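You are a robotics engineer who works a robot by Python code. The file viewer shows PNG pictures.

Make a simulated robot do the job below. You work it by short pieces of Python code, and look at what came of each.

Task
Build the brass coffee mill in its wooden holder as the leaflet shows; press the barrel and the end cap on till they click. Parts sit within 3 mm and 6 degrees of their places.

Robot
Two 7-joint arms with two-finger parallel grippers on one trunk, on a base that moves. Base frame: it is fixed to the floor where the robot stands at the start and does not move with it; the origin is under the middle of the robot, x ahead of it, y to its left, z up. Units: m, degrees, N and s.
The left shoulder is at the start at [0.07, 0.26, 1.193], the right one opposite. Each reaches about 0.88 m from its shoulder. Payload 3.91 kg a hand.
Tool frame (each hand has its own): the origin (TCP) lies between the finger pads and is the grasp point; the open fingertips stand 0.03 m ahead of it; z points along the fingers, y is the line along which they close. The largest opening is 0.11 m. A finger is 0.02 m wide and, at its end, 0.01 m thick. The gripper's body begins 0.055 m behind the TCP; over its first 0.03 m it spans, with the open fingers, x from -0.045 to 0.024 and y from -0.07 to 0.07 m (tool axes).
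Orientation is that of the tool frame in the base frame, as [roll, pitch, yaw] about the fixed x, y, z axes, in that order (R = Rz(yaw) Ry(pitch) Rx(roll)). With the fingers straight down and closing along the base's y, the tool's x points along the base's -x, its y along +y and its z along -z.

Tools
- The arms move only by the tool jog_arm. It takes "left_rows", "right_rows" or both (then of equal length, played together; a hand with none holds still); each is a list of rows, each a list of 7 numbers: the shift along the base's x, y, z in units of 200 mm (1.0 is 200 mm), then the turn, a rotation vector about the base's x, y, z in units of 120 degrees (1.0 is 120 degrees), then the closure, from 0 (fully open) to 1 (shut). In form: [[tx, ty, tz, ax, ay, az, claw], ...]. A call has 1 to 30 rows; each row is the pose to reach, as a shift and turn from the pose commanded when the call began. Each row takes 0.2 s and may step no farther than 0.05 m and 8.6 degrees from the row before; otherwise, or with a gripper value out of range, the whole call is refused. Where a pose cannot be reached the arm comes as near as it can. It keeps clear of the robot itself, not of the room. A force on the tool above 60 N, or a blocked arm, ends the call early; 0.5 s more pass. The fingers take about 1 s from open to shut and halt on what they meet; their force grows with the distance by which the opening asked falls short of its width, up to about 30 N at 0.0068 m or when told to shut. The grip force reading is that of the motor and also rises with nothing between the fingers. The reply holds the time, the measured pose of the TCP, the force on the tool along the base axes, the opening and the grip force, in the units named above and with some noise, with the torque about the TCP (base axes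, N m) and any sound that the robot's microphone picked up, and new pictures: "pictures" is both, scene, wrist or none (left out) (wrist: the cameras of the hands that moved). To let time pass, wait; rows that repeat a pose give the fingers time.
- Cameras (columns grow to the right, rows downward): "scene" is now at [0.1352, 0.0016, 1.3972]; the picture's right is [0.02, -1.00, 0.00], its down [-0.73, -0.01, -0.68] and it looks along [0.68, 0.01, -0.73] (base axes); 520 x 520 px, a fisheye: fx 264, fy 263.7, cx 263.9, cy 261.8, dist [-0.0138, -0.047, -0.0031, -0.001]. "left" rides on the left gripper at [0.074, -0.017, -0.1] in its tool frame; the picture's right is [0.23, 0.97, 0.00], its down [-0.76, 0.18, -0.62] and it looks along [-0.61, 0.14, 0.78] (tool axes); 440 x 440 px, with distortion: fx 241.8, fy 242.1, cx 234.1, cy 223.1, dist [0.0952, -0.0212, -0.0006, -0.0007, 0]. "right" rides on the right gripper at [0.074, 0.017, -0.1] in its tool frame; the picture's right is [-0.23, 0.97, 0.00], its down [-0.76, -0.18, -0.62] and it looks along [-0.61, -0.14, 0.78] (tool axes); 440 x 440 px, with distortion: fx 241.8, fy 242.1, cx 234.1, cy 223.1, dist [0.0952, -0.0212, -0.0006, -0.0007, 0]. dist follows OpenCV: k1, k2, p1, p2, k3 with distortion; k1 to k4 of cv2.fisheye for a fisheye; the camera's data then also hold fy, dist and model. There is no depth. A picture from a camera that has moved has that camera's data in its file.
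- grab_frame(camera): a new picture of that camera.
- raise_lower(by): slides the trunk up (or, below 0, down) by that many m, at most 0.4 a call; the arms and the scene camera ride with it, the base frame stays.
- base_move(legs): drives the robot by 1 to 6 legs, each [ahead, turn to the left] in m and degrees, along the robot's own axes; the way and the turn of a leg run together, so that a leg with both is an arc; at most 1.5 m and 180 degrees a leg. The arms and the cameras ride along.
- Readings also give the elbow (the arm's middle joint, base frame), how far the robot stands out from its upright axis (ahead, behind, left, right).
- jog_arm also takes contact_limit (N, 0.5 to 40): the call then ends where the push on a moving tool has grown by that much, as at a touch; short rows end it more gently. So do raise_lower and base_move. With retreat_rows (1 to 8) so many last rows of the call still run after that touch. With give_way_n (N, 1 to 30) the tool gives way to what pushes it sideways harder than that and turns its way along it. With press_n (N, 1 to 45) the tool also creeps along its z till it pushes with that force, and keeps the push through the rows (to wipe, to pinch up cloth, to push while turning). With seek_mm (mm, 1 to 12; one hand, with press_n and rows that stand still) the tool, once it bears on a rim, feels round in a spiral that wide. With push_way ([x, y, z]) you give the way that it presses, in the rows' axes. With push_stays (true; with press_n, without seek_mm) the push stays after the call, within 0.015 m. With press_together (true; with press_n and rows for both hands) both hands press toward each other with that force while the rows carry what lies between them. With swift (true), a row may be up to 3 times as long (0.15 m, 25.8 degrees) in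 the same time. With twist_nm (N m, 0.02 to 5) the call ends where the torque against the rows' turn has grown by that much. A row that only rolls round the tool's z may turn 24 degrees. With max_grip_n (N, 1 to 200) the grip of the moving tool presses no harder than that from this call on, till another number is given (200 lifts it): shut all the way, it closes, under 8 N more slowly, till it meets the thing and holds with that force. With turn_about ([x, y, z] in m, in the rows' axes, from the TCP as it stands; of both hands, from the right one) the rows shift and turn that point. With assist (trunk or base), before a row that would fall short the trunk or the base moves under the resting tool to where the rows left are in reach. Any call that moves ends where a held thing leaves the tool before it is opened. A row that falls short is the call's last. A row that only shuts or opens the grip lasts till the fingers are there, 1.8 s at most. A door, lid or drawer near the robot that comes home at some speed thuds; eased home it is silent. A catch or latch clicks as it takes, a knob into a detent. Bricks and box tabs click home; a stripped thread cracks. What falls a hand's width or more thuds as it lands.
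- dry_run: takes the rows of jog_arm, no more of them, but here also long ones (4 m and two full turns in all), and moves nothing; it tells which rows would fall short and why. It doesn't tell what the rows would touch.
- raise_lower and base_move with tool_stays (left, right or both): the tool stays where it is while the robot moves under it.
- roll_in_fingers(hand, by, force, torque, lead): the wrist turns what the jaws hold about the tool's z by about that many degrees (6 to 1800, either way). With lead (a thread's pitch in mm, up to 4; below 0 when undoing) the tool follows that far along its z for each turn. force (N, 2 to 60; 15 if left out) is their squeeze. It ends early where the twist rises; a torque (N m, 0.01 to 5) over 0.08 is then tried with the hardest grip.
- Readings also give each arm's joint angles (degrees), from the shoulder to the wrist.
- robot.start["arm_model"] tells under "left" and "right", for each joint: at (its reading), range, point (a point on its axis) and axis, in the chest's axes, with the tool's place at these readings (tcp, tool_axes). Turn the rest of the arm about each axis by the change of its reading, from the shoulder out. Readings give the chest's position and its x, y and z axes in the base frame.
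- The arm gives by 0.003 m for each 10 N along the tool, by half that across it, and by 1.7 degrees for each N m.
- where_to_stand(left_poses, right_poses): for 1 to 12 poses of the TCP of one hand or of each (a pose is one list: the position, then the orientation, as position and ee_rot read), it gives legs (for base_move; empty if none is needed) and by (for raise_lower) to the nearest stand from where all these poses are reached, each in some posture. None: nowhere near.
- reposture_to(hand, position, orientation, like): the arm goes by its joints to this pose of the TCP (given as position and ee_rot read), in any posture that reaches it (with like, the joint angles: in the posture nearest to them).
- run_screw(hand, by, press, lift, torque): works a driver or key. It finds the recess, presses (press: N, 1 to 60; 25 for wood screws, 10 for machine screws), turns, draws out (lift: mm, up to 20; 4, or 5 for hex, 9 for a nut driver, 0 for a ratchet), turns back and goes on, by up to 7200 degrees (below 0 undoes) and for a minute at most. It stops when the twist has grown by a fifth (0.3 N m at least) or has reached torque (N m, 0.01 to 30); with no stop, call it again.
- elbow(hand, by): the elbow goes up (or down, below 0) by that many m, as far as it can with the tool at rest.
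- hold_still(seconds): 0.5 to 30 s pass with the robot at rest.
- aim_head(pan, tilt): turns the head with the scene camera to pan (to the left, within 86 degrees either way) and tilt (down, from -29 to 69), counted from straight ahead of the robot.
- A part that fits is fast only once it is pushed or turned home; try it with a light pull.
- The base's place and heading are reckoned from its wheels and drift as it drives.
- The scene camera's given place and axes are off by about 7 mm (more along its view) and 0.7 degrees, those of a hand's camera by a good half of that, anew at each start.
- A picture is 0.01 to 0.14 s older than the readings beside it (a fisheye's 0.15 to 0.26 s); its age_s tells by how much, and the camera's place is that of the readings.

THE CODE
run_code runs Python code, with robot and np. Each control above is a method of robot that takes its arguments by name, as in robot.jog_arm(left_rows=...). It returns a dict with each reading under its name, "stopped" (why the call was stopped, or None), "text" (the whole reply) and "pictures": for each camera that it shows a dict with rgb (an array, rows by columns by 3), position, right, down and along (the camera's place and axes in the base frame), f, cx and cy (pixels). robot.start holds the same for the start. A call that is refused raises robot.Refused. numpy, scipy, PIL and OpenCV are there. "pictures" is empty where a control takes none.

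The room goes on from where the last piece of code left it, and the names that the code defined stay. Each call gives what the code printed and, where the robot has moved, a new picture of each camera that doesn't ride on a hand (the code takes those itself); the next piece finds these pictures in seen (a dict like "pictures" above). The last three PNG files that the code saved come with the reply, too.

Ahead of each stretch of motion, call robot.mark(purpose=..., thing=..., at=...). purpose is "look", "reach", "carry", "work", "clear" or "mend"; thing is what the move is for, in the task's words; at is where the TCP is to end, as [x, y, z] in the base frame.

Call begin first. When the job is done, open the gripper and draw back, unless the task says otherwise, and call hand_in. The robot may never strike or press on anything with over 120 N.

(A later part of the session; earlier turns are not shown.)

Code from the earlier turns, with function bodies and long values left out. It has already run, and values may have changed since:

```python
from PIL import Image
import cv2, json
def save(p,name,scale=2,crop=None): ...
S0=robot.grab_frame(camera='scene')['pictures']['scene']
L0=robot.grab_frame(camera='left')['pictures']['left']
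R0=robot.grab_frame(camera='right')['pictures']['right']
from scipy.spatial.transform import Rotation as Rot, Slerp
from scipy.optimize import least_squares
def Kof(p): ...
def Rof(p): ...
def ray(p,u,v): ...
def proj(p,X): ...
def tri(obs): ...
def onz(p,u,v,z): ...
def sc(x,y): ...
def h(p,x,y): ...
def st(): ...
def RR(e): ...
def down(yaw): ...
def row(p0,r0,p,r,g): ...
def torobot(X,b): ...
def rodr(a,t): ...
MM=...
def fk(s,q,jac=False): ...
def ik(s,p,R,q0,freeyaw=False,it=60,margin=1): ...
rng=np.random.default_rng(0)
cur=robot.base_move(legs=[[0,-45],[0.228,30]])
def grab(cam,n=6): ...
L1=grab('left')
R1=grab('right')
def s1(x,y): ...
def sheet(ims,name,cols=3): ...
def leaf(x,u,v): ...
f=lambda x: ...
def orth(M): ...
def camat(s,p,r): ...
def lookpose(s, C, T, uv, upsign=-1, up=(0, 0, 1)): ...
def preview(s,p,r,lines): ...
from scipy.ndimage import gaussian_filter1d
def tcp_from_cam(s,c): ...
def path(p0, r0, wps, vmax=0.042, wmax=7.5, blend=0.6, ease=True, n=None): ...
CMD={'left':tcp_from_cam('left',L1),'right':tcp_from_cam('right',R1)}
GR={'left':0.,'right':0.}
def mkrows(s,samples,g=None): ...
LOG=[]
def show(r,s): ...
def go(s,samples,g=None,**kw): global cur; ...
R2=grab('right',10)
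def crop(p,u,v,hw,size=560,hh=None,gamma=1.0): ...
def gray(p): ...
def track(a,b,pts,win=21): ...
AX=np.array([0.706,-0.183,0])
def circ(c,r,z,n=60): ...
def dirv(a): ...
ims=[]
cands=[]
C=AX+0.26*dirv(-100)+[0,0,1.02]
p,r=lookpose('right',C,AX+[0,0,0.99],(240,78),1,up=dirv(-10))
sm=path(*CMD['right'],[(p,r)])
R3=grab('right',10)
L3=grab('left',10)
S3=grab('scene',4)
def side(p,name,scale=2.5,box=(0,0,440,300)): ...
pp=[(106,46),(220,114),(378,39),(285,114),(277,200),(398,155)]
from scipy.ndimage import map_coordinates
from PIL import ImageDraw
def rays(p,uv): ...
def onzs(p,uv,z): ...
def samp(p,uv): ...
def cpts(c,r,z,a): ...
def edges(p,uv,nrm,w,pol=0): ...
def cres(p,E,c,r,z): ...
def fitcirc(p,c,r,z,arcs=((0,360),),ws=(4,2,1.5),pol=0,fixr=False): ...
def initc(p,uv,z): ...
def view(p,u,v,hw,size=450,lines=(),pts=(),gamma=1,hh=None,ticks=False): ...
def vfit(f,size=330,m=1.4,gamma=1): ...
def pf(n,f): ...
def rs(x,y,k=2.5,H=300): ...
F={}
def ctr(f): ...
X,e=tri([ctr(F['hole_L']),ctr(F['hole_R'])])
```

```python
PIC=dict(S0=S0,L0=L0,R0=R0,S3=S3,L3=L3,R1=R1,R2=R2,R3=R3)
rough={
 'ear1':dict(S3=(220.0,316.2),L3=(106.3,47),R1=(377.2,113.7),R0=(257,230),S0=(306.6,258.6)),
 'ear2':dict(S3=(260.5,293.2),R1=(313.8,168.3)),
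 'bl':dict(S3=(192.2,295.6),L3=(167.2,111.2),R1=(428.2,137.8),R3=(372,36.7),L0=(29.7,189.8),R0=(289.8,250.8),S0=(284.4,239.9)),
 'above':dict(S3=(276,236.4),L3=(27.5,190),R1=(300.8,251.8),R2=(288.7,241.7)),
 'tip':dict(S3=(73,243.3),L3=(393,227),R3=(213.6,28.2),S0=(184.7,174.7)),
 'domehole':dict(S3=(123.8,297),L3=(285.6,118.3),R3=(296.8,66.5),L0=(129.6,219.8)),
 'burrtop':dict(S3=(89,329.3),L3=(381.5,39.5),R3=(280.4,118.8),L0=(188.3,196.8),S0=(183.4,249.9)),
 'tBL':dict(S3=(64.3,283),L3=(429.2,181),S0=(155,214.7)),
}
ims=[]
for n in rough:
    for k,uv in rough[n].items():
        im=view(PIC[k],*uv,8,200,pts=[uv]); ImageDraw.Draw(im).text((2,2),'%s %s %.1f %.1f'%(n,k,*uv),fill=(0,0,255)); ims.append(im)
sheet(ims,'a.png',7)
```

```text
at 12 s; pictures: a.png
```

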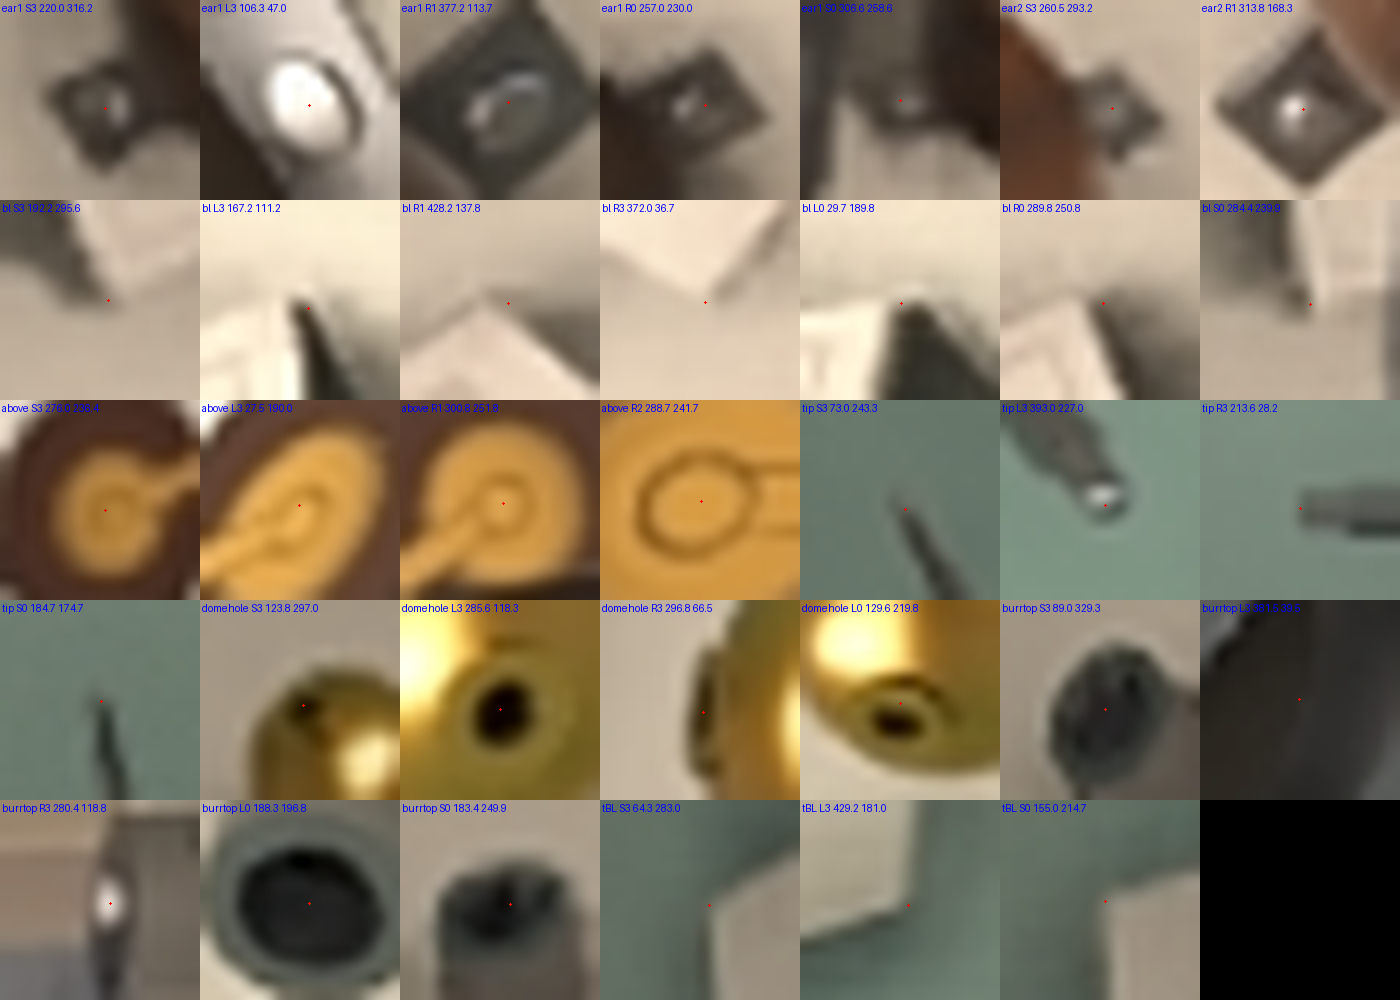

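```python
OBS={n:dict(v) for n,v in rough.items()}
OBS['ear1'].update(L3=(106.3,46.8),R1=(377.5,114.3),R0=(256.8,230.2),S0=(306.6,258.8))
OBS['bl'].update(S3=(192.6,295.3),L3=(165.4,110.3),R1=(426.1,137.8),L0=(29.2,189.7),R0=(288.2,250.6),S0=(284.6,239.8))
OBS['above'].update(L3=(27.7,190.6),R2=(288.3,242.0),S3=(276.2,236.5))
OBS['tip'].update(S3=(72.6,243.0),L3=(392.8,226.6))
OBS['domehole'].update(L3=(285.7,118.6),R3=(296.6,66.7),L0=(129.3,221.4))
OBS['burrtop'].update(L0=(188.3,197.1),S0=(182.6,249.7))
f=fitcirc(L3,onz(L3,381.5,39.5,0.83),0.012,0.83,pol=1); OBS['burrtop']['L3']=ctr(f)[1:]
F['hole_R0']=fitcirc(R0,onz(R0,235,251,0.84),0.026,0.84,pol=1,ws=(2,1.5))
F['hole_S0']=fitcirc(S0,onz(*sc(747,465),0.84),0.026,0.84,pol=1,ws=(2,1.5))
F['cup_L0']=fitcirc(L0,onz(*h(L0,214,243),0.86),0.023,0.86,pol=1,ws=(2,1.5))
F['cup_S0']=fitcirc(S0,onz(*sc(322,587),0.86),0.024,0.86,pol=1,ws=(1.5,1.5))
F['bar_S0']=fitcirc(S0,onz(*sc(552,531),0.92),0.025,0.92,pol=1,ws=(1.5,1.5))
F['bar_R0']=fitcirc(R0,onz(*h(R0,608,423),0.92),0.023,0.92,pol=1,ws=(1.5,1.5))
OBS['hole']={k:ctr(F[n])[1:] for k,n in dict(L3='hole_L',R3='hole_R',S3='hole_S',R0='hole_R0',S0='hole_S0').items()}
OBS['cuptop']={k:ctr(F[n])[1:] for k,n in dict(L0='cup_L0',S3='cup_S',S0='cup_S0').items()}; OBS['cuptop']['R3']=(284.6,172.8)
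OBS['bartop']={k:ctr(F[n])[1:] for k,n in dict(R0='bar_R0',S3='bar_S',S0='bar_S0').items()}; OBS['bartop']['R3']=(279.6,186.8)
def perturb(p,d):
    q=dict(p);R=Rof(p);q['position']=p['position']+R@d[:3];q['right'],q['down'],q['along']=(R@Rot.from_rotvec(d[3:]).as_matrix()).T;return q
def moveworld(p,d):
    q=dict(p);R=Rot.from_rotvec([0,0,d[2]]).as_matrix();q['position']=R@p['position']+[d[0],d[1],0];q['right'],q['down'],q['along']=(R@Rof(p)).T;return q
MOUNT={k:np.zeros(6) for k in 'SLR'}
def BA(verbose=True,sp=0.0006,sr=0.08):
    names=list(OBS);pk=sorted({k for n in OBS for k in OBS[n]})
    X0=np.array([tri([(PIC[k],*uv) for k,uv in OBS[n].items()])[0] for n in names])
    sm={'S':np.r_[.004,.004,.007,np.radians([.5,.5,.5])],'L':np.r_[.0025,.0025,.004,np.radians([.3,.3,.3])]};sm['R']=sm['L']
    spic=np.r_[[sp]*3,np.radians([sr]*3)]; sb=np.array([.006,.006,.015]); n0=21+6*len(pk)
    def unpack(x):
        M={k:x[6*i:6*i+6]*sm[k] for i,k in enumerate('SLR')}
        C={k:perturb(PIC[k],M[k[0]]+x[21+6*i:27+6*i]*spic) for i,k in enumerate(pk)}
        for k in ('S0','L0','R0'): C[k]=moveworld(C[k],x[18:21]*sb)
        return M,C,X0+x[n0:].reshape(-1,3)*1e-3
    idx={k:[i for i,n in enumerate(names) if k in OBS[n]] for k in pk}; UV={k:np.array([OBS[names[i]][k] for i in idx[k]]) for k in pk}
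    def res(x):
        M,C,X=unpack(x); return np.concatenate([x[:n0]]+[((proj(C[k],X[idx[k]])-UV[k])/0.35).ravel() for k in pk])
    o=least_squares(res,np.zeros(n0+X0.size),loss='soft_l1',f_scale=2); M,C,X=unpack(o.x); sd=np.sqrt(np.diag(np.linalg.inv(o.jac.T@o.jac)))
    MOUNT.update(M)
    if verbose:
        for i,k in enumerate('SLR'): print(k,(M[k][:3]*1e3).round(1),np.degrees(M[k][3:]).round(2),'sd',(sd[6*i:6*i+3]*sm[k][:3]*1e3).round(1),np.degrees(sd[6*i+3:6*i+6]*sm[k][3:]).round(2))
        print('base',o.x[18:21]*sb)
        for i,n in enumerate(names): print(n,X[i],'sd',sd[n0+3*i:n0+3*i+3].round(1),{k:float(np.linalg.norm(proj(C[k],X[i])[0]-uv).round(1)) for k,uv in OBS[n].items()})
    return dict(zip(names,X)),C
PT,CAM=BA()
def cal(p,k): return perturb(p,MOUNT[k])
sheet([vfit(f,220) for f in F.values()],'a.png',6)
```

```text
S [ 6.5  2.3 -3.6] [-0.44 -0.54  0.22] sd [2.3 2.4 2.7] [0.19 0.17 0.18]
L [-0.4  2.7 -4. ] [-0.17 -0.16 -0.22] sd [2.  1.7 1.6] [0.21 0.15 0.18]
R [-1.5  0.5  0.9] [-0.12 -0.02 -0.15] sd [1.3 1.2 1.5] [0.15 0.17 0.15]
base [-0.      0.0005 -0.0098]
ear1 [ 0.6836 -0.126   0.8066] sd [1.  1.4 2.1] {'S3': 0.1, 'L3': 0.2, 'R1': 0.3, 'R0': 0.3, 'S0': 0.2}
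ear2 [ 0.7257 -0.2465  0.8104] sd [3.8 1.  6.2] {'S3': 0.2, 'R1': 0.2}
bl [ 0.7679 -0.0601  0.8073] sd [1.4 1.6 2. ] {'S3': 0.1, 'L3': 0.6, 'R1': 0.2, 'R3': 0.4, 'L0': 0.0, 'R0': 0.5, 'S0': 0.3}
above [ 0.897  -0.3401  0.8465] sd [2.2 0.9 2.6] {'S3': 0.2, 'L3': 0.4, 'R1': 0.2, 'R2': 0.1}
tip [0.8816 0.2675 1.0005] sd [2.6 3.3 1.7] {'S3': 0.4, 'L3': 0.2, 'R3': 0.4, 'S0': 0.4}
domehole [0.781  0.1421 0.8394] sd [1.7 2.5 1.9] {'S3': 0.5, 'L3': 0.0, 'R3': 0.2, 'L0': 0.1}
burrtop [0.6922 0.2598 0.836 ] sd [1.6 3.1 2. ] {'S3': 0.1, 'L3': 0.1, 'R3': 0.1, 'L0': 0.3, 'S0': 0.4}
tBL [0.9326 0.4497 0.8009] sd [4.2 5.6 4.3] {'S3': 0.2, 'L3': 0.0, 'S0': 0.2}
hole [ 0.7071 -0.1868  0.8396] sd [1.  1.2 1.8] {'L3': 0.2, 'R3': 0.2, 'S3': 0.1, 'R0': 0.2, 'S0': 0.0}
cuptop [0.5713 0.1234 0.8565] sd [1.2 2.6 1.7] {'L0': 0.0, 'S3': 0.4, 'S0': 0.1, 'R3': 0.4}
bartop [ 0.5732 -0.0306  0.9105] sd [0.9 1.8 1.3] {'R0': 0.4, 'S3': 0.4, 'S0': 0.4, 'R3': 0.2}
at 12 s; pictures: a.png
```

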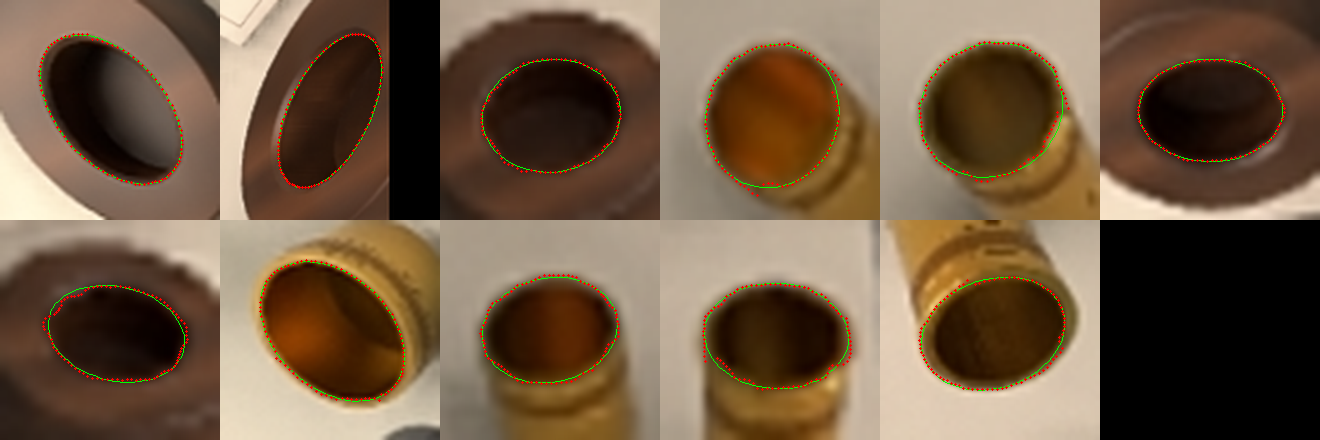

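```python
def dn(psi): return RR([180,0,psi])
CMD['left']=tcp_from_cam('left',L3)
c=CAM['L3']; H=PT['hole']
sheet([view(c,*proj(c,H)[0],45,600,[circ(H,.0255,z) for z in (.8396,.815)]),view(CAM['R3'],*proj(CAM['R3'],H)[0],45,600,[circ(H,.0255,z) for z in (.8396,.815)],gamma=0.6)],'a.png')
for psi in (90,60,30):
    cup=PT['cuptop']
    wps=[([0.61,0.115,0.99],dn(psi+25)),([cup[0],cup[1],0.905],dn(psi)),([cup[0],cup[1],0.866],dn(psi)),([cup[0]+0.02,cup[1],0.96],dn(psi)),([0.68,0.03,0.98],dn(psi/2)),([H[0],H[1],0.93],dn(-10)),([H[0],H[1],0.875],dn(-10))]
    print(psi,robot.dry_run(left_rows=mkrows('left',wps,0.3))['text'])
```

```text
90 left hand would fall short: row 1, 2, 3, 4, 5 (row 1: joint 3, 4 at its end (1 is at the shoulder); short by 0.006 m and 1.0 degrees; another posture of the arm reaches the last pose; with assist the robot looks for a place from which the rows are in reach)
60 left hand would fall short: row 1, 2, 3, 4 (row 1: joint 3, 4 at its end (1 is at the shoulder); short by 0.008 m and 2.0 degrees; another posture of the arm reaches the last pose; with assist the robot looks for a place from which the rows are in reach)
30 left hand would fall short: row 1, 2, 3, 4 (row 1: joint 3, 4 at its end (1 is at the shoulder); short by 0.007 m and 3.0 degrees; another posture of the arm reaches the last pose; with assist the robot looks for a place from which the rows are in reach)
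at 12 s; pictures: scene, a.png
```

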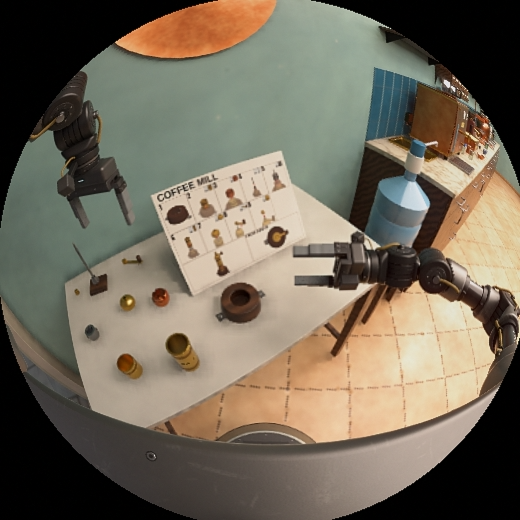

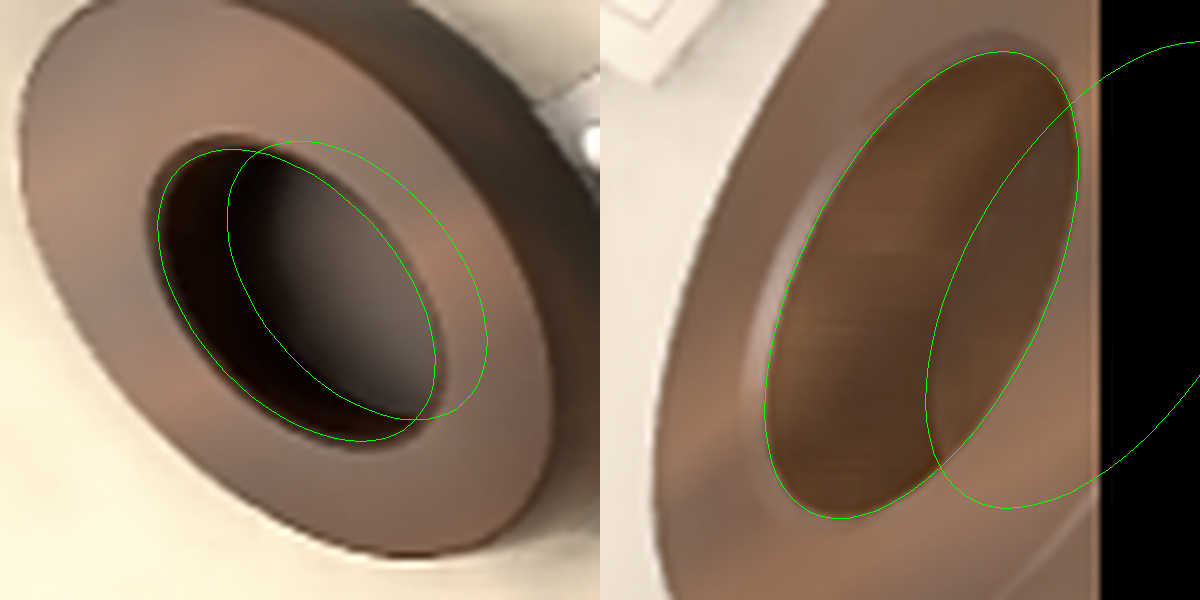

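```python
def tochest(p,r,dz=0):
    A=np.array(cur['chest axes']); return A@(np.array(p)-cur['chest position']-[0,0,dz]),A@r.as_matrix()
def family(s,p,r,dz=0,n=40):
    pc,Rc=tochest(p,r,dz); out=[]
    for i in range(n):
        q,e=ik(s,pc,Rc,rng.uniform(*MM[s]['rg'].T),it=60,margin=0.3)
        if e<6e-4: out.append(q.round())
    return np.array(sorted(out,key=lambda q:q[0]))
print(family('left',[cup[0],cup[1],0.87],dn(60),n=80))
def dry(s,wps,dz=0,g=0.3): return robot.dry_run(**{s+'_rows':mkrows(s,[(np.array(p)-[0,0,dz],r) for p,r in wps],g)})['text'][:150]
B=PT['bartop']
for dz in (0,0.02,0.04,0.06):
  for psi in (60,):
    wps=[([0.64,0.115,0.95],dn(psi+25)),([cup[0]+0.012,cup[1],0.90],dn(psi)),([cup[0],cup[1],0.868],dn(psi)),([cup[0]+0.01,cup[1],0.89],dn(psi)),([0.68,0.03,0.96],dn(psi/2)),([H[0],H[1],0.93],dn(-10)),([H[0],H[1],0.875],dn(-10))]
    print(dz,psi,dry('left',wps,dz))
  print('  barrel',dry('left',[([H[0],H[1],1.1],dn(0)),([B[0],B[1],0.96],dn(0)),([B[0],B[1],0.90],dn(0)),([B[0]+.01,B[1],1.0],dn(0)),([H[0],H[1],1.2],dn(0))],dz))
```

```text
[]
0 60 left hand would fall short: row 2, 3, 4 (row 2: joint 3, 4 at its end (1 is at the shoulder); short by 0.022 m and 7.0 degrees; another posture of the
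  barrel every row is in reach
0.02 60 left hand would fall short: row 2 (row 2: joint 3, 4 at its end (1 is at the shoulder); short by 0.005 m and 1.0 degrees; another posture of the arm r
  barrel every row is in reach
0.04 60 every row is in reach
  barrel every row is in reach
0.06 60 every row is in reach
  barrel every row is in reach
at 12 s; pictures: scene
```

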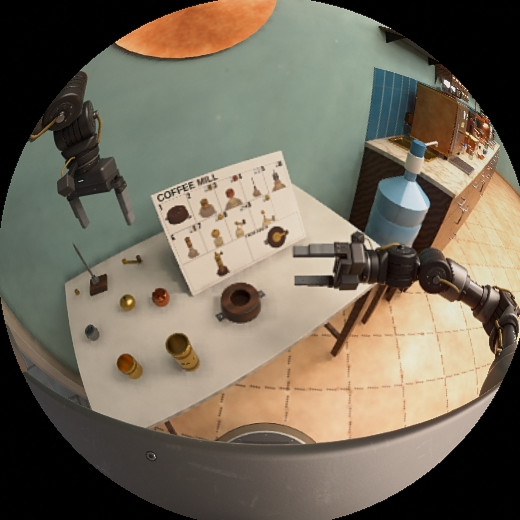

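```python
robot.mark(purpose='reach',thing='brass cup',at=[cup[0],cup[1],0.87])
cur=robot.raise_lower(by=0.055,tool_stays='both'); show(cur,'left');show(cur,'right')
def meas(s): return tcp_from_cam(s,robot.grab_frame(camera=s)['pictures'][s])
for s in CMD: CMD[s]=meas(s); print(CMD[s][0])
sm=path(*CMD['left'],[([cup[0]+0.015,cup[1],0.94],dn(70)),([cup[0],cup[1],0.902],dn(60))])
txt=robot.dry_run(left_rows=mkrows('left',sm,0.25))['text']; print(len(sm),txt)
if txt.startswith('every'):
    go('left',sm,0.25); L4=grab('left',10); R4=grab('right',6); save(L4,'l.png'); side(R4,'r.png')
```

```text
t 13.3 stopped: None | pos [0.7352, 0.0588, 1.1542] rot [180.0, -0.1, 164.4] F [-0.5, -0.1, -0.2] T [0.0, 0.0, 0.03] w 0.11 gf 0.2 q [131.6, 41.1, -119.0, 112.3, -78.8, 28.1, 156.1]
t 13.3 stopped: None | pos [0.6223, -0.3186, 1.0118] rot [-95.7, -13.3, -17.2] F [0.2, -0.3, 0.7] T [0.0, -0.01, -0.01] w 0.1098 gf 0.1 q [50.4, 47.9, -72.1, 110.1, -16.9, 23.0, -47.3]
[0.7352 0.0614 1.1559]
[ 0.6213 -0.3205  1.0121]
16 every row is in reach
t 17.0 stopped: None | pos [0.5708, 0.1205, 0.8998] rot [-179.8, 0.1, 59.9] F [-0.3, 0.9, 0.4] T [-0.01, 0.02, 0.0] w 0.0829 gf 0.1 q [106.1, 46.7, -142.9, 143.5, -54.1, -23.8, 69.4]
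    left joints allow a turn about the tool's z of : [240.0, -100.0]
    tcp(cam) [0.5715 0.1215 0.9019] err mm [ 0.1342 -1.8609 -0.1429] deg [0.14 0.1  0.09]
at 17 s; pictures: scene, l.png, r.png
```

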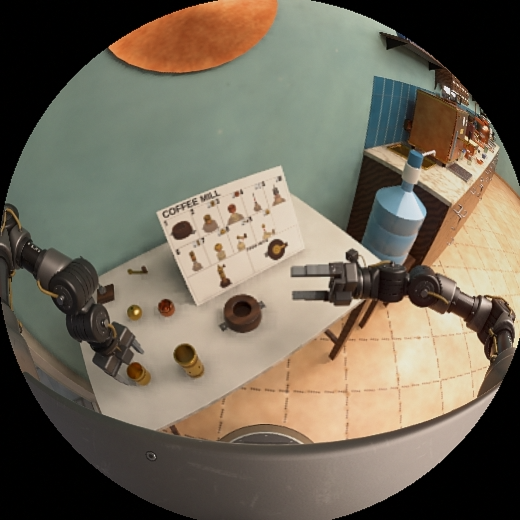

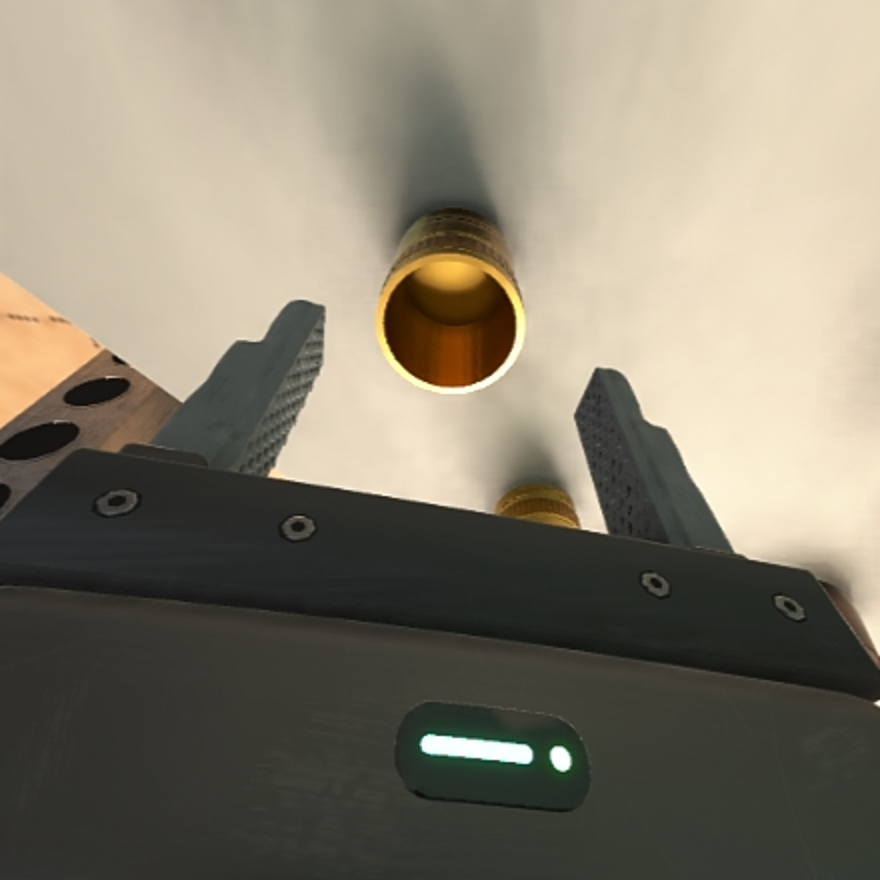

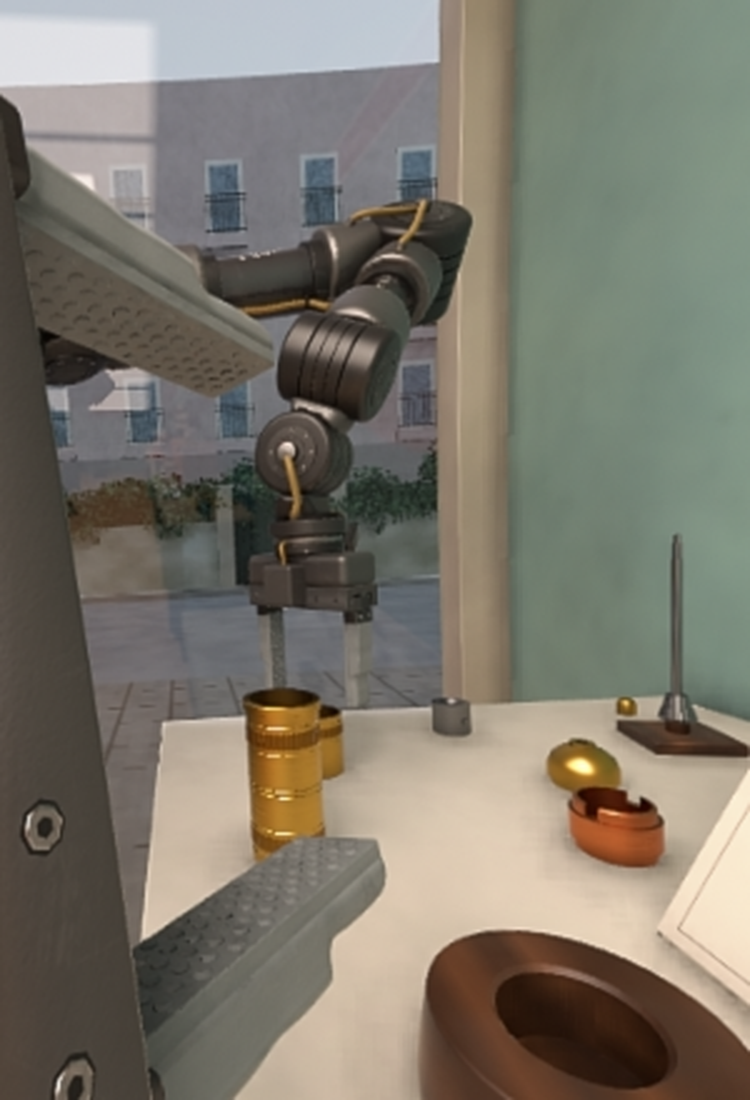

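```python
sheet([view(L3,130,163,22,440,ticks=True,gamma=.6),view(L3,320,203,22,440,ticks=True,gamma=.8),view(L1,130,163,22,440,ticks=True,gamma=.6),view(L4,154,168,22,440,ticks=True,gamma=.6),view(L4,300,198,22,440,ticks=True,gamma=.6),view(L0,320,203,22,440,ticks=True)],'a.png')
c=cal(L4,'L'); f=fitcirc(c,*initc(c,np.array([(385,322),(450,262),(516,325),(450,386)])/2,cup[2]),pol=1); pf('inner',f)
f2=fitcirc(c,f['c'],f['r']+0.0027,cup[2],ws=(2,1.5)); pf('outer',f2)
sheet([vfit(f,500),vfit(f2,500)],'b.png')
print(np.array([Rot.inv(m[1]).apply(np.array(r[s+'_position'])-m[0]) for s,r,m,_ in LOG])*1e3)
```

```text
inner [0.5663 0.129  0.8565] r 0.0219 med 0.09 inl 80/81
outer [0.5663 0.1287 0.8565] r 0.0246 med 0.11 inl 88/90
[[ 2.4821 -0.9231  1.0685]
 [ 0.3699  0.0204  2.0839]
 [-1.2243 -0.0483  2.0556]]
at 17 s; pictures: a.png, b.png
```

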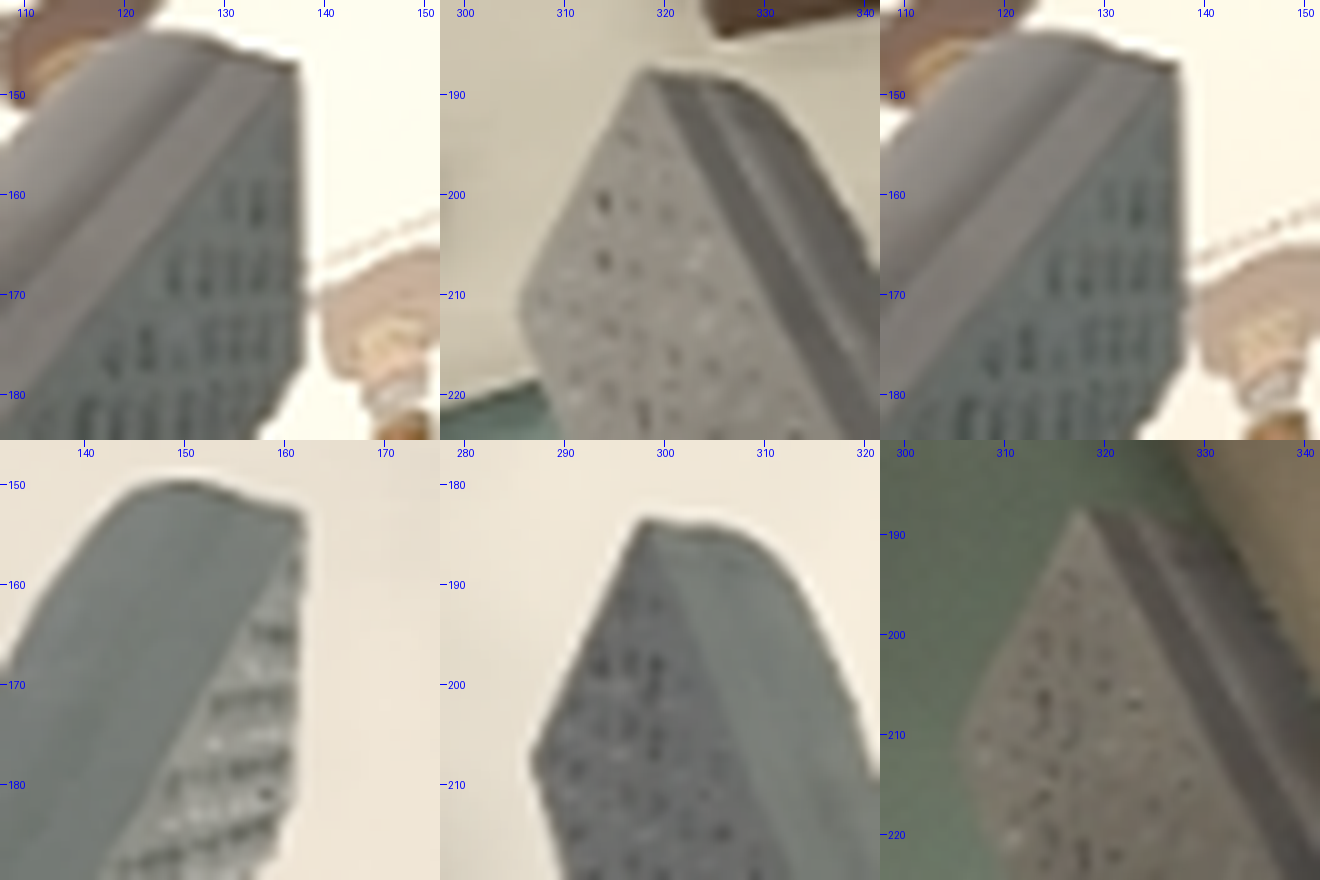

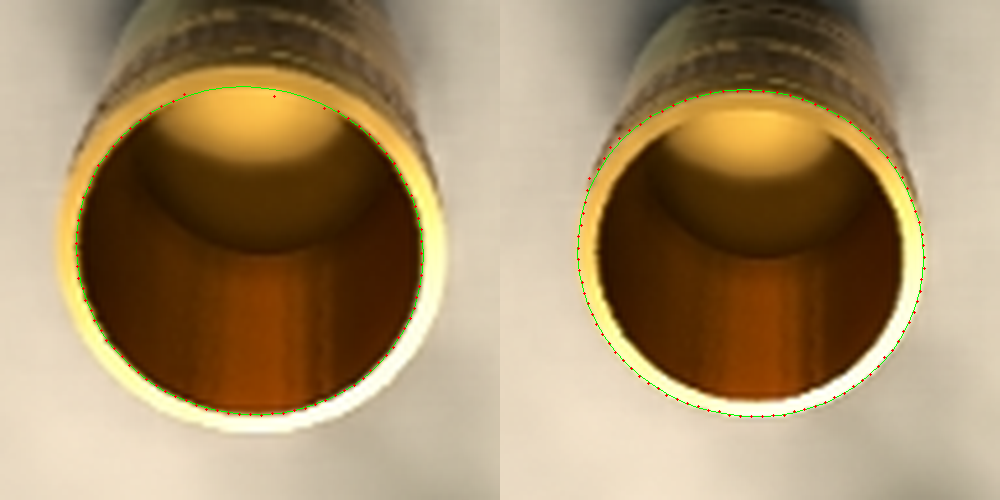

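```python
FING=[(0.11,-1,1,137.7,146.8),(0.11,-1,-1,138.1,177.0),(0.11,1,1,317.6,187.2),(0.11,1,-1,305.0,211.7),(0.0829,-1,1,162.1,152.5),(0.0829,-1,-1,160.9,181.5),(0.0829,1,1,297.7,183.1),(0.0829,1,-1,286.5,207.8)]
TC=camat('left',np.zeros(3),Rot.identity())
FO=np.zeros(4); EXTRA=[]
def fpts(fo): A=np.array(FING); return np.c_[fo[0]+A[:,2]*(0.01+fo[3]),fo[1]+A[:,1]*A[:,0]/2,np.full(len(A),0.0315+fo[2])]
def BA(verbose=True,sp=0.0006,sr=0.08):
    names=list(OBS);pk=sorted({k for n in OBS for k in OBS[n]})
    X0=np.array([tri([(PIC[k],*uv) for k,uv in OBS[n].items()])[0] for n in names])
    sm={'S':np.r_[.004,.004,.007,np.radians([.5,.5,.5])],'L':np.r_[.0025,.0025,.004,np.radians([.3,.3,.3])]};sm['R']=sm['L']
    spic=np.r_[[sp]*3,np.radians([sr]*3)]; sb=np.array([.006,.006,.015]); n0=25+6*len(pk); sf=np.array([.0006,.0006,.0012,.001])
    def unpack(x):
        M={k:x[6*i:6*i+6]*sm[k] for i,k in enumerate('SLR')}
        C={k:perturb(PIC[k],M[k[0]]+x[25+6*i:31+6*i]*spic) for i,k in enumerate(pk)}
        for k in ('S0','L0','R0'): C[k]=moveworld(C[k],x[18:21]*sb)
        return M,C,X0+x[n0:].reshape(-1,3)*1e-3
    idx={k:[i for i,n in enumerate(names) if k in OBS[n]] for k in pk}; UV={k:np.array([OBS[names[i]][k] for i in idx[k]]) for k in pk}
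    def fres(x,M): return proj(perturb(TC,M['L']),fpts(x[21:25]*sf))-np.array(FING)[:,3:]
    def res(x):
        M,C,X=unpack(x); return np.concatenate([x[:n0],fres(x,M).ravel()/0.3]+[((proj(C[k],X[idx[k]])-UV[k])/0.35).ravel() for k in pk]+[np.atleast_1d(e(dict(zip(names,X)),C)) for e in EXTRA])
    o=least_squares(res,np.zeros(n0+X0.size),loss='soft_l1',f_scale=2); M,C,X=unpack(o.x); sd=np.sqrt(np.diag(np.linalg.inv(o.jac.T@o.jac)))
    MOUNT.update(M); FO[:]=o.x[21:25]*sf
    if verbose:
        for i,k in enumerate('SLR'): print(k,(M[k][:3]*1e3).round(1),np.degrees(M[k][3:]).round(2),'sd',(sd[6*i:6*i+3]*sm[k][:3]*1e3).round(1),np.degrees(sd[6*i+3:6*i+6]*sm[k][3:]).round(2))
        print('base',o.x[18:21]*sb,'FO',FO*1e3,'fres',fres(o.x,M).ravel().round(1),'cost',o.cost)
        print({k:float(np.linalg.norm(o.x[25+6*i:31+6*i]).round(1)) for i,k in enumerate(pk)})
        for i,n in enumerate(names): print(n,X[i],'sd',sd[n0+3*i:n0+3*i+3].round(1),{k:float(np.linalg.norm(proj(C[k],X[i])[0]-uv).round(1)) for k,uv in OBS[n].items()})
    return dict(zip(names,X)),C
o=least_squares(lambda x:(proj(perturb(TC,x[:6]),fpts([0,0,0,x[6]]))-np.array(FING)[:,3:]).ravel(),np.zeros(7)); print('fingers only',o.x[:3]*1e3,np.degrees(o.x[3:6]),o.x[6]*1e3,o.fun.round(1))
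PIC['L4']=L4; OBS['cuptop']['L4']=ctr(f2)[1:]
PT,CAM=BA()
```

```text
fingers only [ 3.4142  5.2657 -1.7309] [ 0.9268 -0.1789 -0.3643] -0.45980331462170904 [-0.2 -0.1 -0.  -0.1  0.2  0.1  0.2 -0.1  0.3  0.1  0.1  0.3 -0.3 -0.1 -0.3 -0. ]
S [ 4.8  2.  -5.8] [-0.51 -0.49  0.05] sd [2.  2.4 1.7] [0.18 0.17 0.13]
L [ 3.6  3.2 -3.2] [-0.03 -0.21 -0.44] sd [0.7 0.9 0.9] [0.15 0.13 0.07]
R [-1.9 -0.6  0.5] [-0.19  0.07 -0.09] sd [1.3 1.1 1.2] [0.12 0.16 0.13]
base [-0.0015  0.0013 -0.0096] FO [ 0.2618  0.1024 -1.028  -0.381 ] fres [-0.3 -0.1  0.  -0.1  0.3  0.1  0.1 -0.2  0.3  0.1  0.2  0.3 -0.2 -0.1 -0.4 -0.1] cost 27.93339218148347
{'L0': 0.9, 'L3': 0.6, 'L4': 0.9, 'R0': 0.5, 'R1': 0.8, 'R2': 0.7, 'R3': 1.1, 'S0': 0.5, 'S3': 0.4}
ear1 [ 0.6839 -0.1245  0.8043] sd [0.7 0.7 1.3] {'S3': 0.2, 'L3': 0.2, 'R1': 0.3, 'R0': 0.3, 'S0': 0.1}
ear2 [ 0.7263 -0.2456  0.8083] sd [3.7 0.8 5.9] {'S3': 0.3, 'R1': 0.2}
bl [ 0.7686 -0.058   0.8049] sd [0.7 0.8 1. ] {'S3': 0.1, 'L3': 0.5, 'R1': 0.1, 'R3': 0.4, 'L0': 0.1, 'R0': 0.6, 'S0': 0.3}
above [ 0.8997 -0.34    0.8436] sd [1.5 0.9 1.8] {'S3': 0.2, 'L3': 0.4, 'R1': 0.2, 'R2': 0.1}
tip [0.8823 0.2719 0.9983] sd [1.3 1.4 1.4] {'S3': 0.4, 'L3': 0.2, 'R3': 0.5, 'S0': 0.4}
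domehole [0.7814 0.1454 0.8366] sd [0.8 0.9 1.2] {'S3': 0.5, 'L3': 0.1, 'R3': 0.2, 'L0': 0.1}
burrtop [0.6918 0.2636 0.833 ] sd [0.8 1.  1.3] {'S3': 0.1, 'L3': 0.2, 'R3': 0.1, 'L0': 0.3, 'S0': 0.4}
tBL [0.9325 0.4543 0.7973] sd [2.9 3.6 3.9] {'S3': 0.2, 'L3': 0.0, 'S0': 0.1}
hole [ 0.7078 -0.1855  0.8376] sd [0.7 0.8 1. ] {'L3': 0.1, 'R3': 0.2, 'S3': 0.1, 'R0': 0.3, 'S0': 0.1}
cuptop [0.5701 0.1263 0.8544] sd [0.6 0.7 1.1] {'L0': 0.2, 'S3': 0.3, 'S0': 0.1, 'R3': 0.5, 'L4': 0.1}
bartop [ 0.5727 -0.0286  0.9089] sd [0.8 0.9 1. ] {'R0': 0.5, 'S3': 0.5, 'S0': 0.4, 'R3': 0.2}
at 17 s; pictures: none, as the robot has not moved
```

```python
TIP=0.0305; ZT=0.7995
def goto(s,wps,g=None,vmax=0.042,wmax=7.5,blend=0.6,tail=(),check=True,n=None,**kw):
    # waypoints are for the measured TCP; moves are relative to it
    CMD[s]=meas(s); sm=path(*CMD[s],wps,vmax,wmax,blend,n=n); g=GR[s] if g is None else g
    gs=[g]*len(sm) if not callable(g) else [g(i) for i in range(len(sm))]
    for t in tail: sm=sm+[sm[-1]]; gs=gs+[t]
    if check:
        txt=robot.dry_run(**{s+'_rows':mkrows(s,sm,gs)})['text']
        if not txt.startswith('every'): raise Exception(txt)
    return go(s,sm,gs,**kw)
c=cal(L4,'L'); X=onz(c,*OBS['cuptop']['L4'],0.8544); print(X, fitcirc(c,X,0.0248,0.8544,ws=(2,1.5))['r'])
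tgt=np.array([X[0],X[1],0.8544-0.018+TIP])
robot.mark(purpose='reach',thing='brass cup',at=list(tgt))
goto('left',[(tgt,dn(60))],vmax=0.015,tail=[1.0])
L5=grab('left',8); save(L5,'l.png')
```

```text
[0.5695 0.1264 0.8544] 0.02484894672812289
t 19.4 stopped: None | pos [0.5693, 0.1264, 0.8665] rot [179.9, 0.0, 60.1] F [-0.8, -0.2, -0.1] T [-0.01, 0.02, 0.0] w 0.0494 gf 29.6 q [96.1, 50.4, -136.8, 139.8, -56.9, -27.9, 65.1]
    left joints allow a turn about the tool's z of : [230.0, -110.0]
    tcp(cam) [0.5695 0.1283 0.8674] err mm [-0.0028  1.8371  0.4517] deg [-0.15 -0.11  0.19]
at 19 s; pictures: scene, l.png
```

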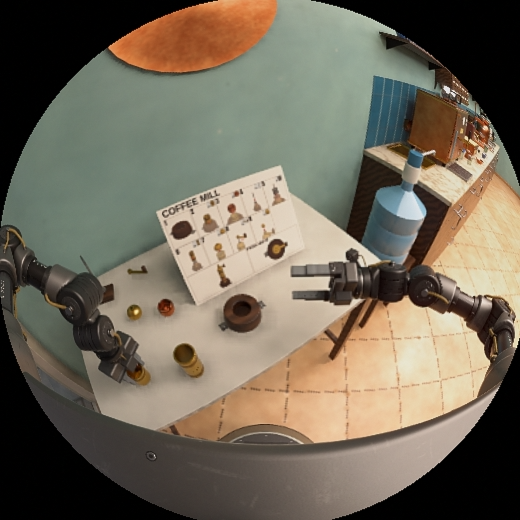

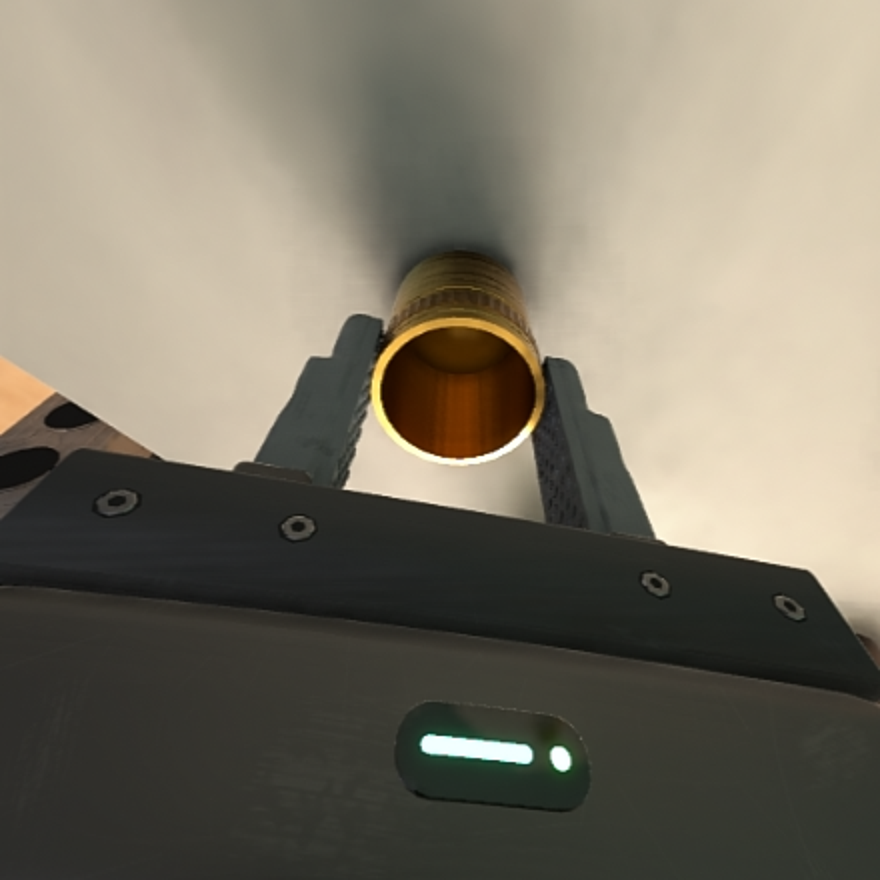

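```python
def toolcam(p):
    # left picture in a hand-fixed frame: x = tool x, z up (= -tool z), origin TCP
    c=perturb(camat('left',np.zeros(3),dn(0)),MOUNT['L']); c['rgb']=p['rgb']; c['rgbf']=p['rgbf']; return c
zt=0.8544-0.8674
fi=fitcirc(toolcam(L5),[0,0],0.022,zt,pol=1); fo=fitcirc(toolcam(L5),fi['c'],0.0248,zt,ws=(2,1.5)); pf('in',fi);pf('out',fo)
f4=fitcirc(toolcam(L4),[0.003,0.004],0.022,0.8544-0.9019,pol=1); pf('before',f4)
sheet([vfit(fi,400),vfit(fo,400)],'a.png')
H=PT['hole']
```

```text
in [-0.0006 -0.0003 -0.013 ] r 0.0222 med 0.10 inl 90/90
out [-0.0008 -0.0003 -0.013 ] r 0.0248 med 0.12 inl 88/90
before [ 0.0034  0.0042 -0.0475] r 0.0222 med 0.10 inl 80/81
at 19 s; pictures: a.png
```

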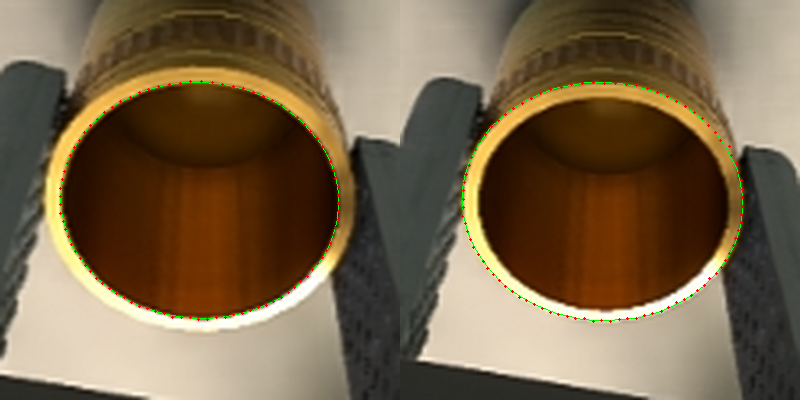

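```python
tgt=np.array([H[0]+0.0007,H[1],0.915])
robot.mark(purpose='carry',thing='brass cup',at=[H[0],H[1],0.876])
goto('left',[([0.574,0.127,0.892],dn(60)),([0.68,0.05,0.935],dn(35)),([H[0],H[1]+0.01,0.935],dn(-8)),(tgt,dn(-10))])
L6=grab('left',8);R6=grab('right',8); save(L6,'l.png'); side(R6,'r.png',4,(180,0,440,200))
```

```text
t 20.6 stopped: stopped in row 4 (left hand): the held thing left the tool; the commanded pose is now the measured one | pos [0.6546, 0.0642, 0.9254] rot [-179.9, 0.2, 40.2] F [0.1, -1.0, 0.4] T [0.0, 0.04, 0.02] w 0.0141 gf 0.0 q [100.9, 44.9, -120.8, 128.9, -67.1, -7.7, 46.1]
    left joints allow a turn about the tool's z of : [210.0, -120.0]
    stopped in row 4 (left hand) : the held thing left the tool; the commanded pose is now the measured one
    tcp(cam) [0.6542 0.0658 0.9278] err mm [-54.2855 251.2904  12.7848] deg [ 0.12  0.31 50.18]
at 21 s; pictures: scene, l.png, r.png
```

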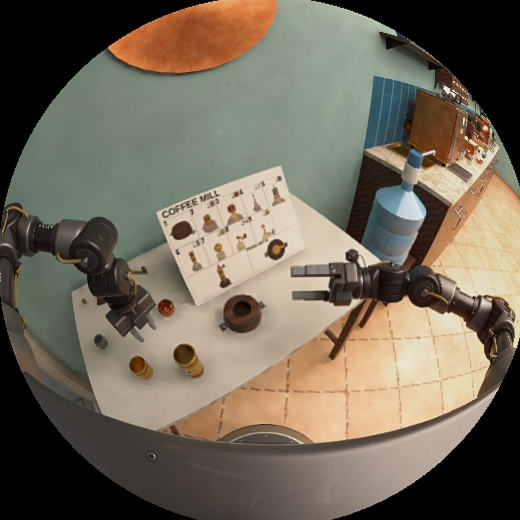

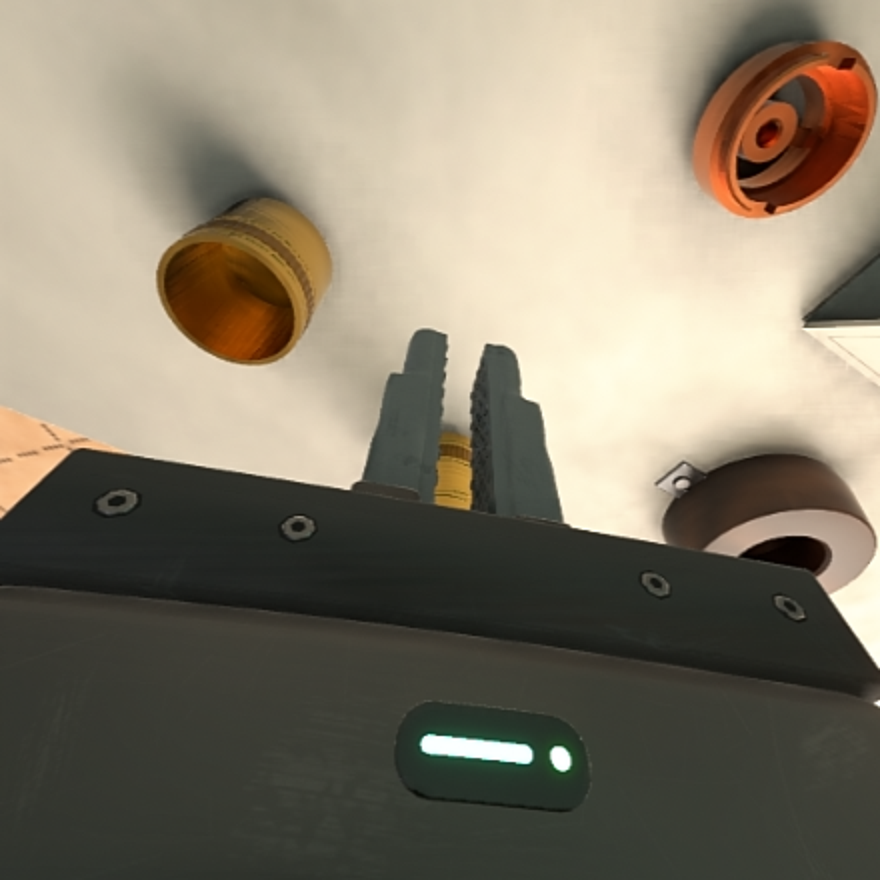

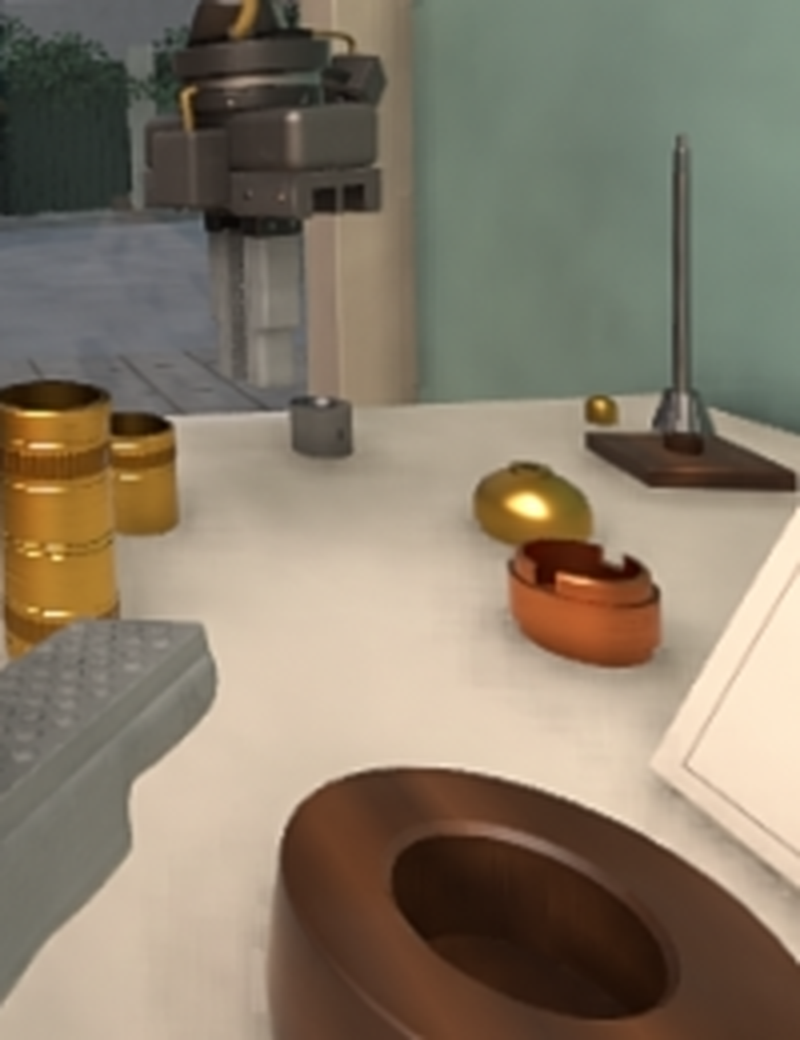

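```python
print(cur['text'])
c=cal(L6,'L'); f=fitcirc(c,*initc(c,np.array([(164,280),(210,242),(295,320),(255,360)])/2,0.8544),pol=1); pf('cup now',f)
for p,r in path(LOG[-2][2][0],LOG[-2][2][1],[([0.574,0.127,0.892],dn(60)),([0.68,0.05,0.935],dn(35)),([H[0],H[1]+0.01,0.935],dn(-8)),(tgt,dn(-10))]): print(p,r.as_euler('xyz',True).round(1))
print(GR)
sheet([vfit(f,500,1.8),view(L6,393,65,50,500)],'a.png')
```

```text
t: 20.6
left_position: [0.6546, 0.0642, 0.9254]
left_ee_rot: [-179.9, 0.2, 40.2]
left_force: [0.1, -1.0, 0.4]
left_wrist_torque: [0.0, 0.04, 0.02]
left_gripper_width: 0.0141
left_finger_force: 0.0
left_joint angles: [100.9, 44.9, -120.8, 128.9, -67.1, -7.7, 46.1]
left_elbow: [0.6689, 0.279, 1.2855]
right_position: [0.6243, -0.3212, 1.0116]
right_ee_rot: [-95.7, -13.2, -17.2]
right_force: [-0.1, -0.3, 0.1]
right_wrist_torque: [0.0, 0.0, 0.01]
right_gripper_width: 0.1098
right_finger_force: 0.1
right_joint angles: [50.5, 47.9, -72.0, 110.2, -17.0, 22.9, -47.1]
right_elbow: [0.3275, -0.6927, 1.0792]
left joints allow a turn about the tool's z of: [210.0, -120.0]
trunk travel left (down, up): [-0.758, 0.182]
robot x, y, heading: [0.1908, -0.1111, -15.7]
stands out: [0.566, 0.284, 0.586, 0.597]
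chest position: [0.1932, -0.1174, 1.2485]
chest axes: [[0.9627, -0.2706, -0.0008], [0.2706, 0.9627, 0.0008], [0.0005, -0.001, 1.0]]
head pan, tilt: [1.0, 47.2]
stopped in row 4 (left hand): the held thing left the tool; the commanded pose is now the measured one
cup now [0.5832 0.1175 0.8544] r 0.0237 med 0.31 inl 66/90
[0.5772 0.1237 0.8819] [179.9   0.   58.8]
[0.6004 0.1077 0.9018] [180.    0.   53.7]
[0.6297 0.0865 0.9146] [180.    0.   46.9]
[0.6584 0.0641 0.9262] [180.    0.   39.8]
[0.6782 0.0363 0.9335] [180.    0.   32.8]
[0.6859 0.0012 0.9349] [180.    0.   25.7]
[ 0.6905 -0.0356  0.935 ] [180.    0.   18.7]
[ 0.6951 -0.0726  0.935 ] [180.    0.   11.6]
[ 0.6996 -0.1096  0.935 ] [180.    0.    4.6]
[ 0.7041 -0.1459  0.9338] [180.    0.   -2.4]
[ 0.7076 -0.1766  0.9224] [180.    0.   -8.3]
[ 0.7085 -0.1855  0.915 ] [180.   0. -10.]
{'left': 1.0, 'right': 0.0}
at 21 s; pictures: a.png
```

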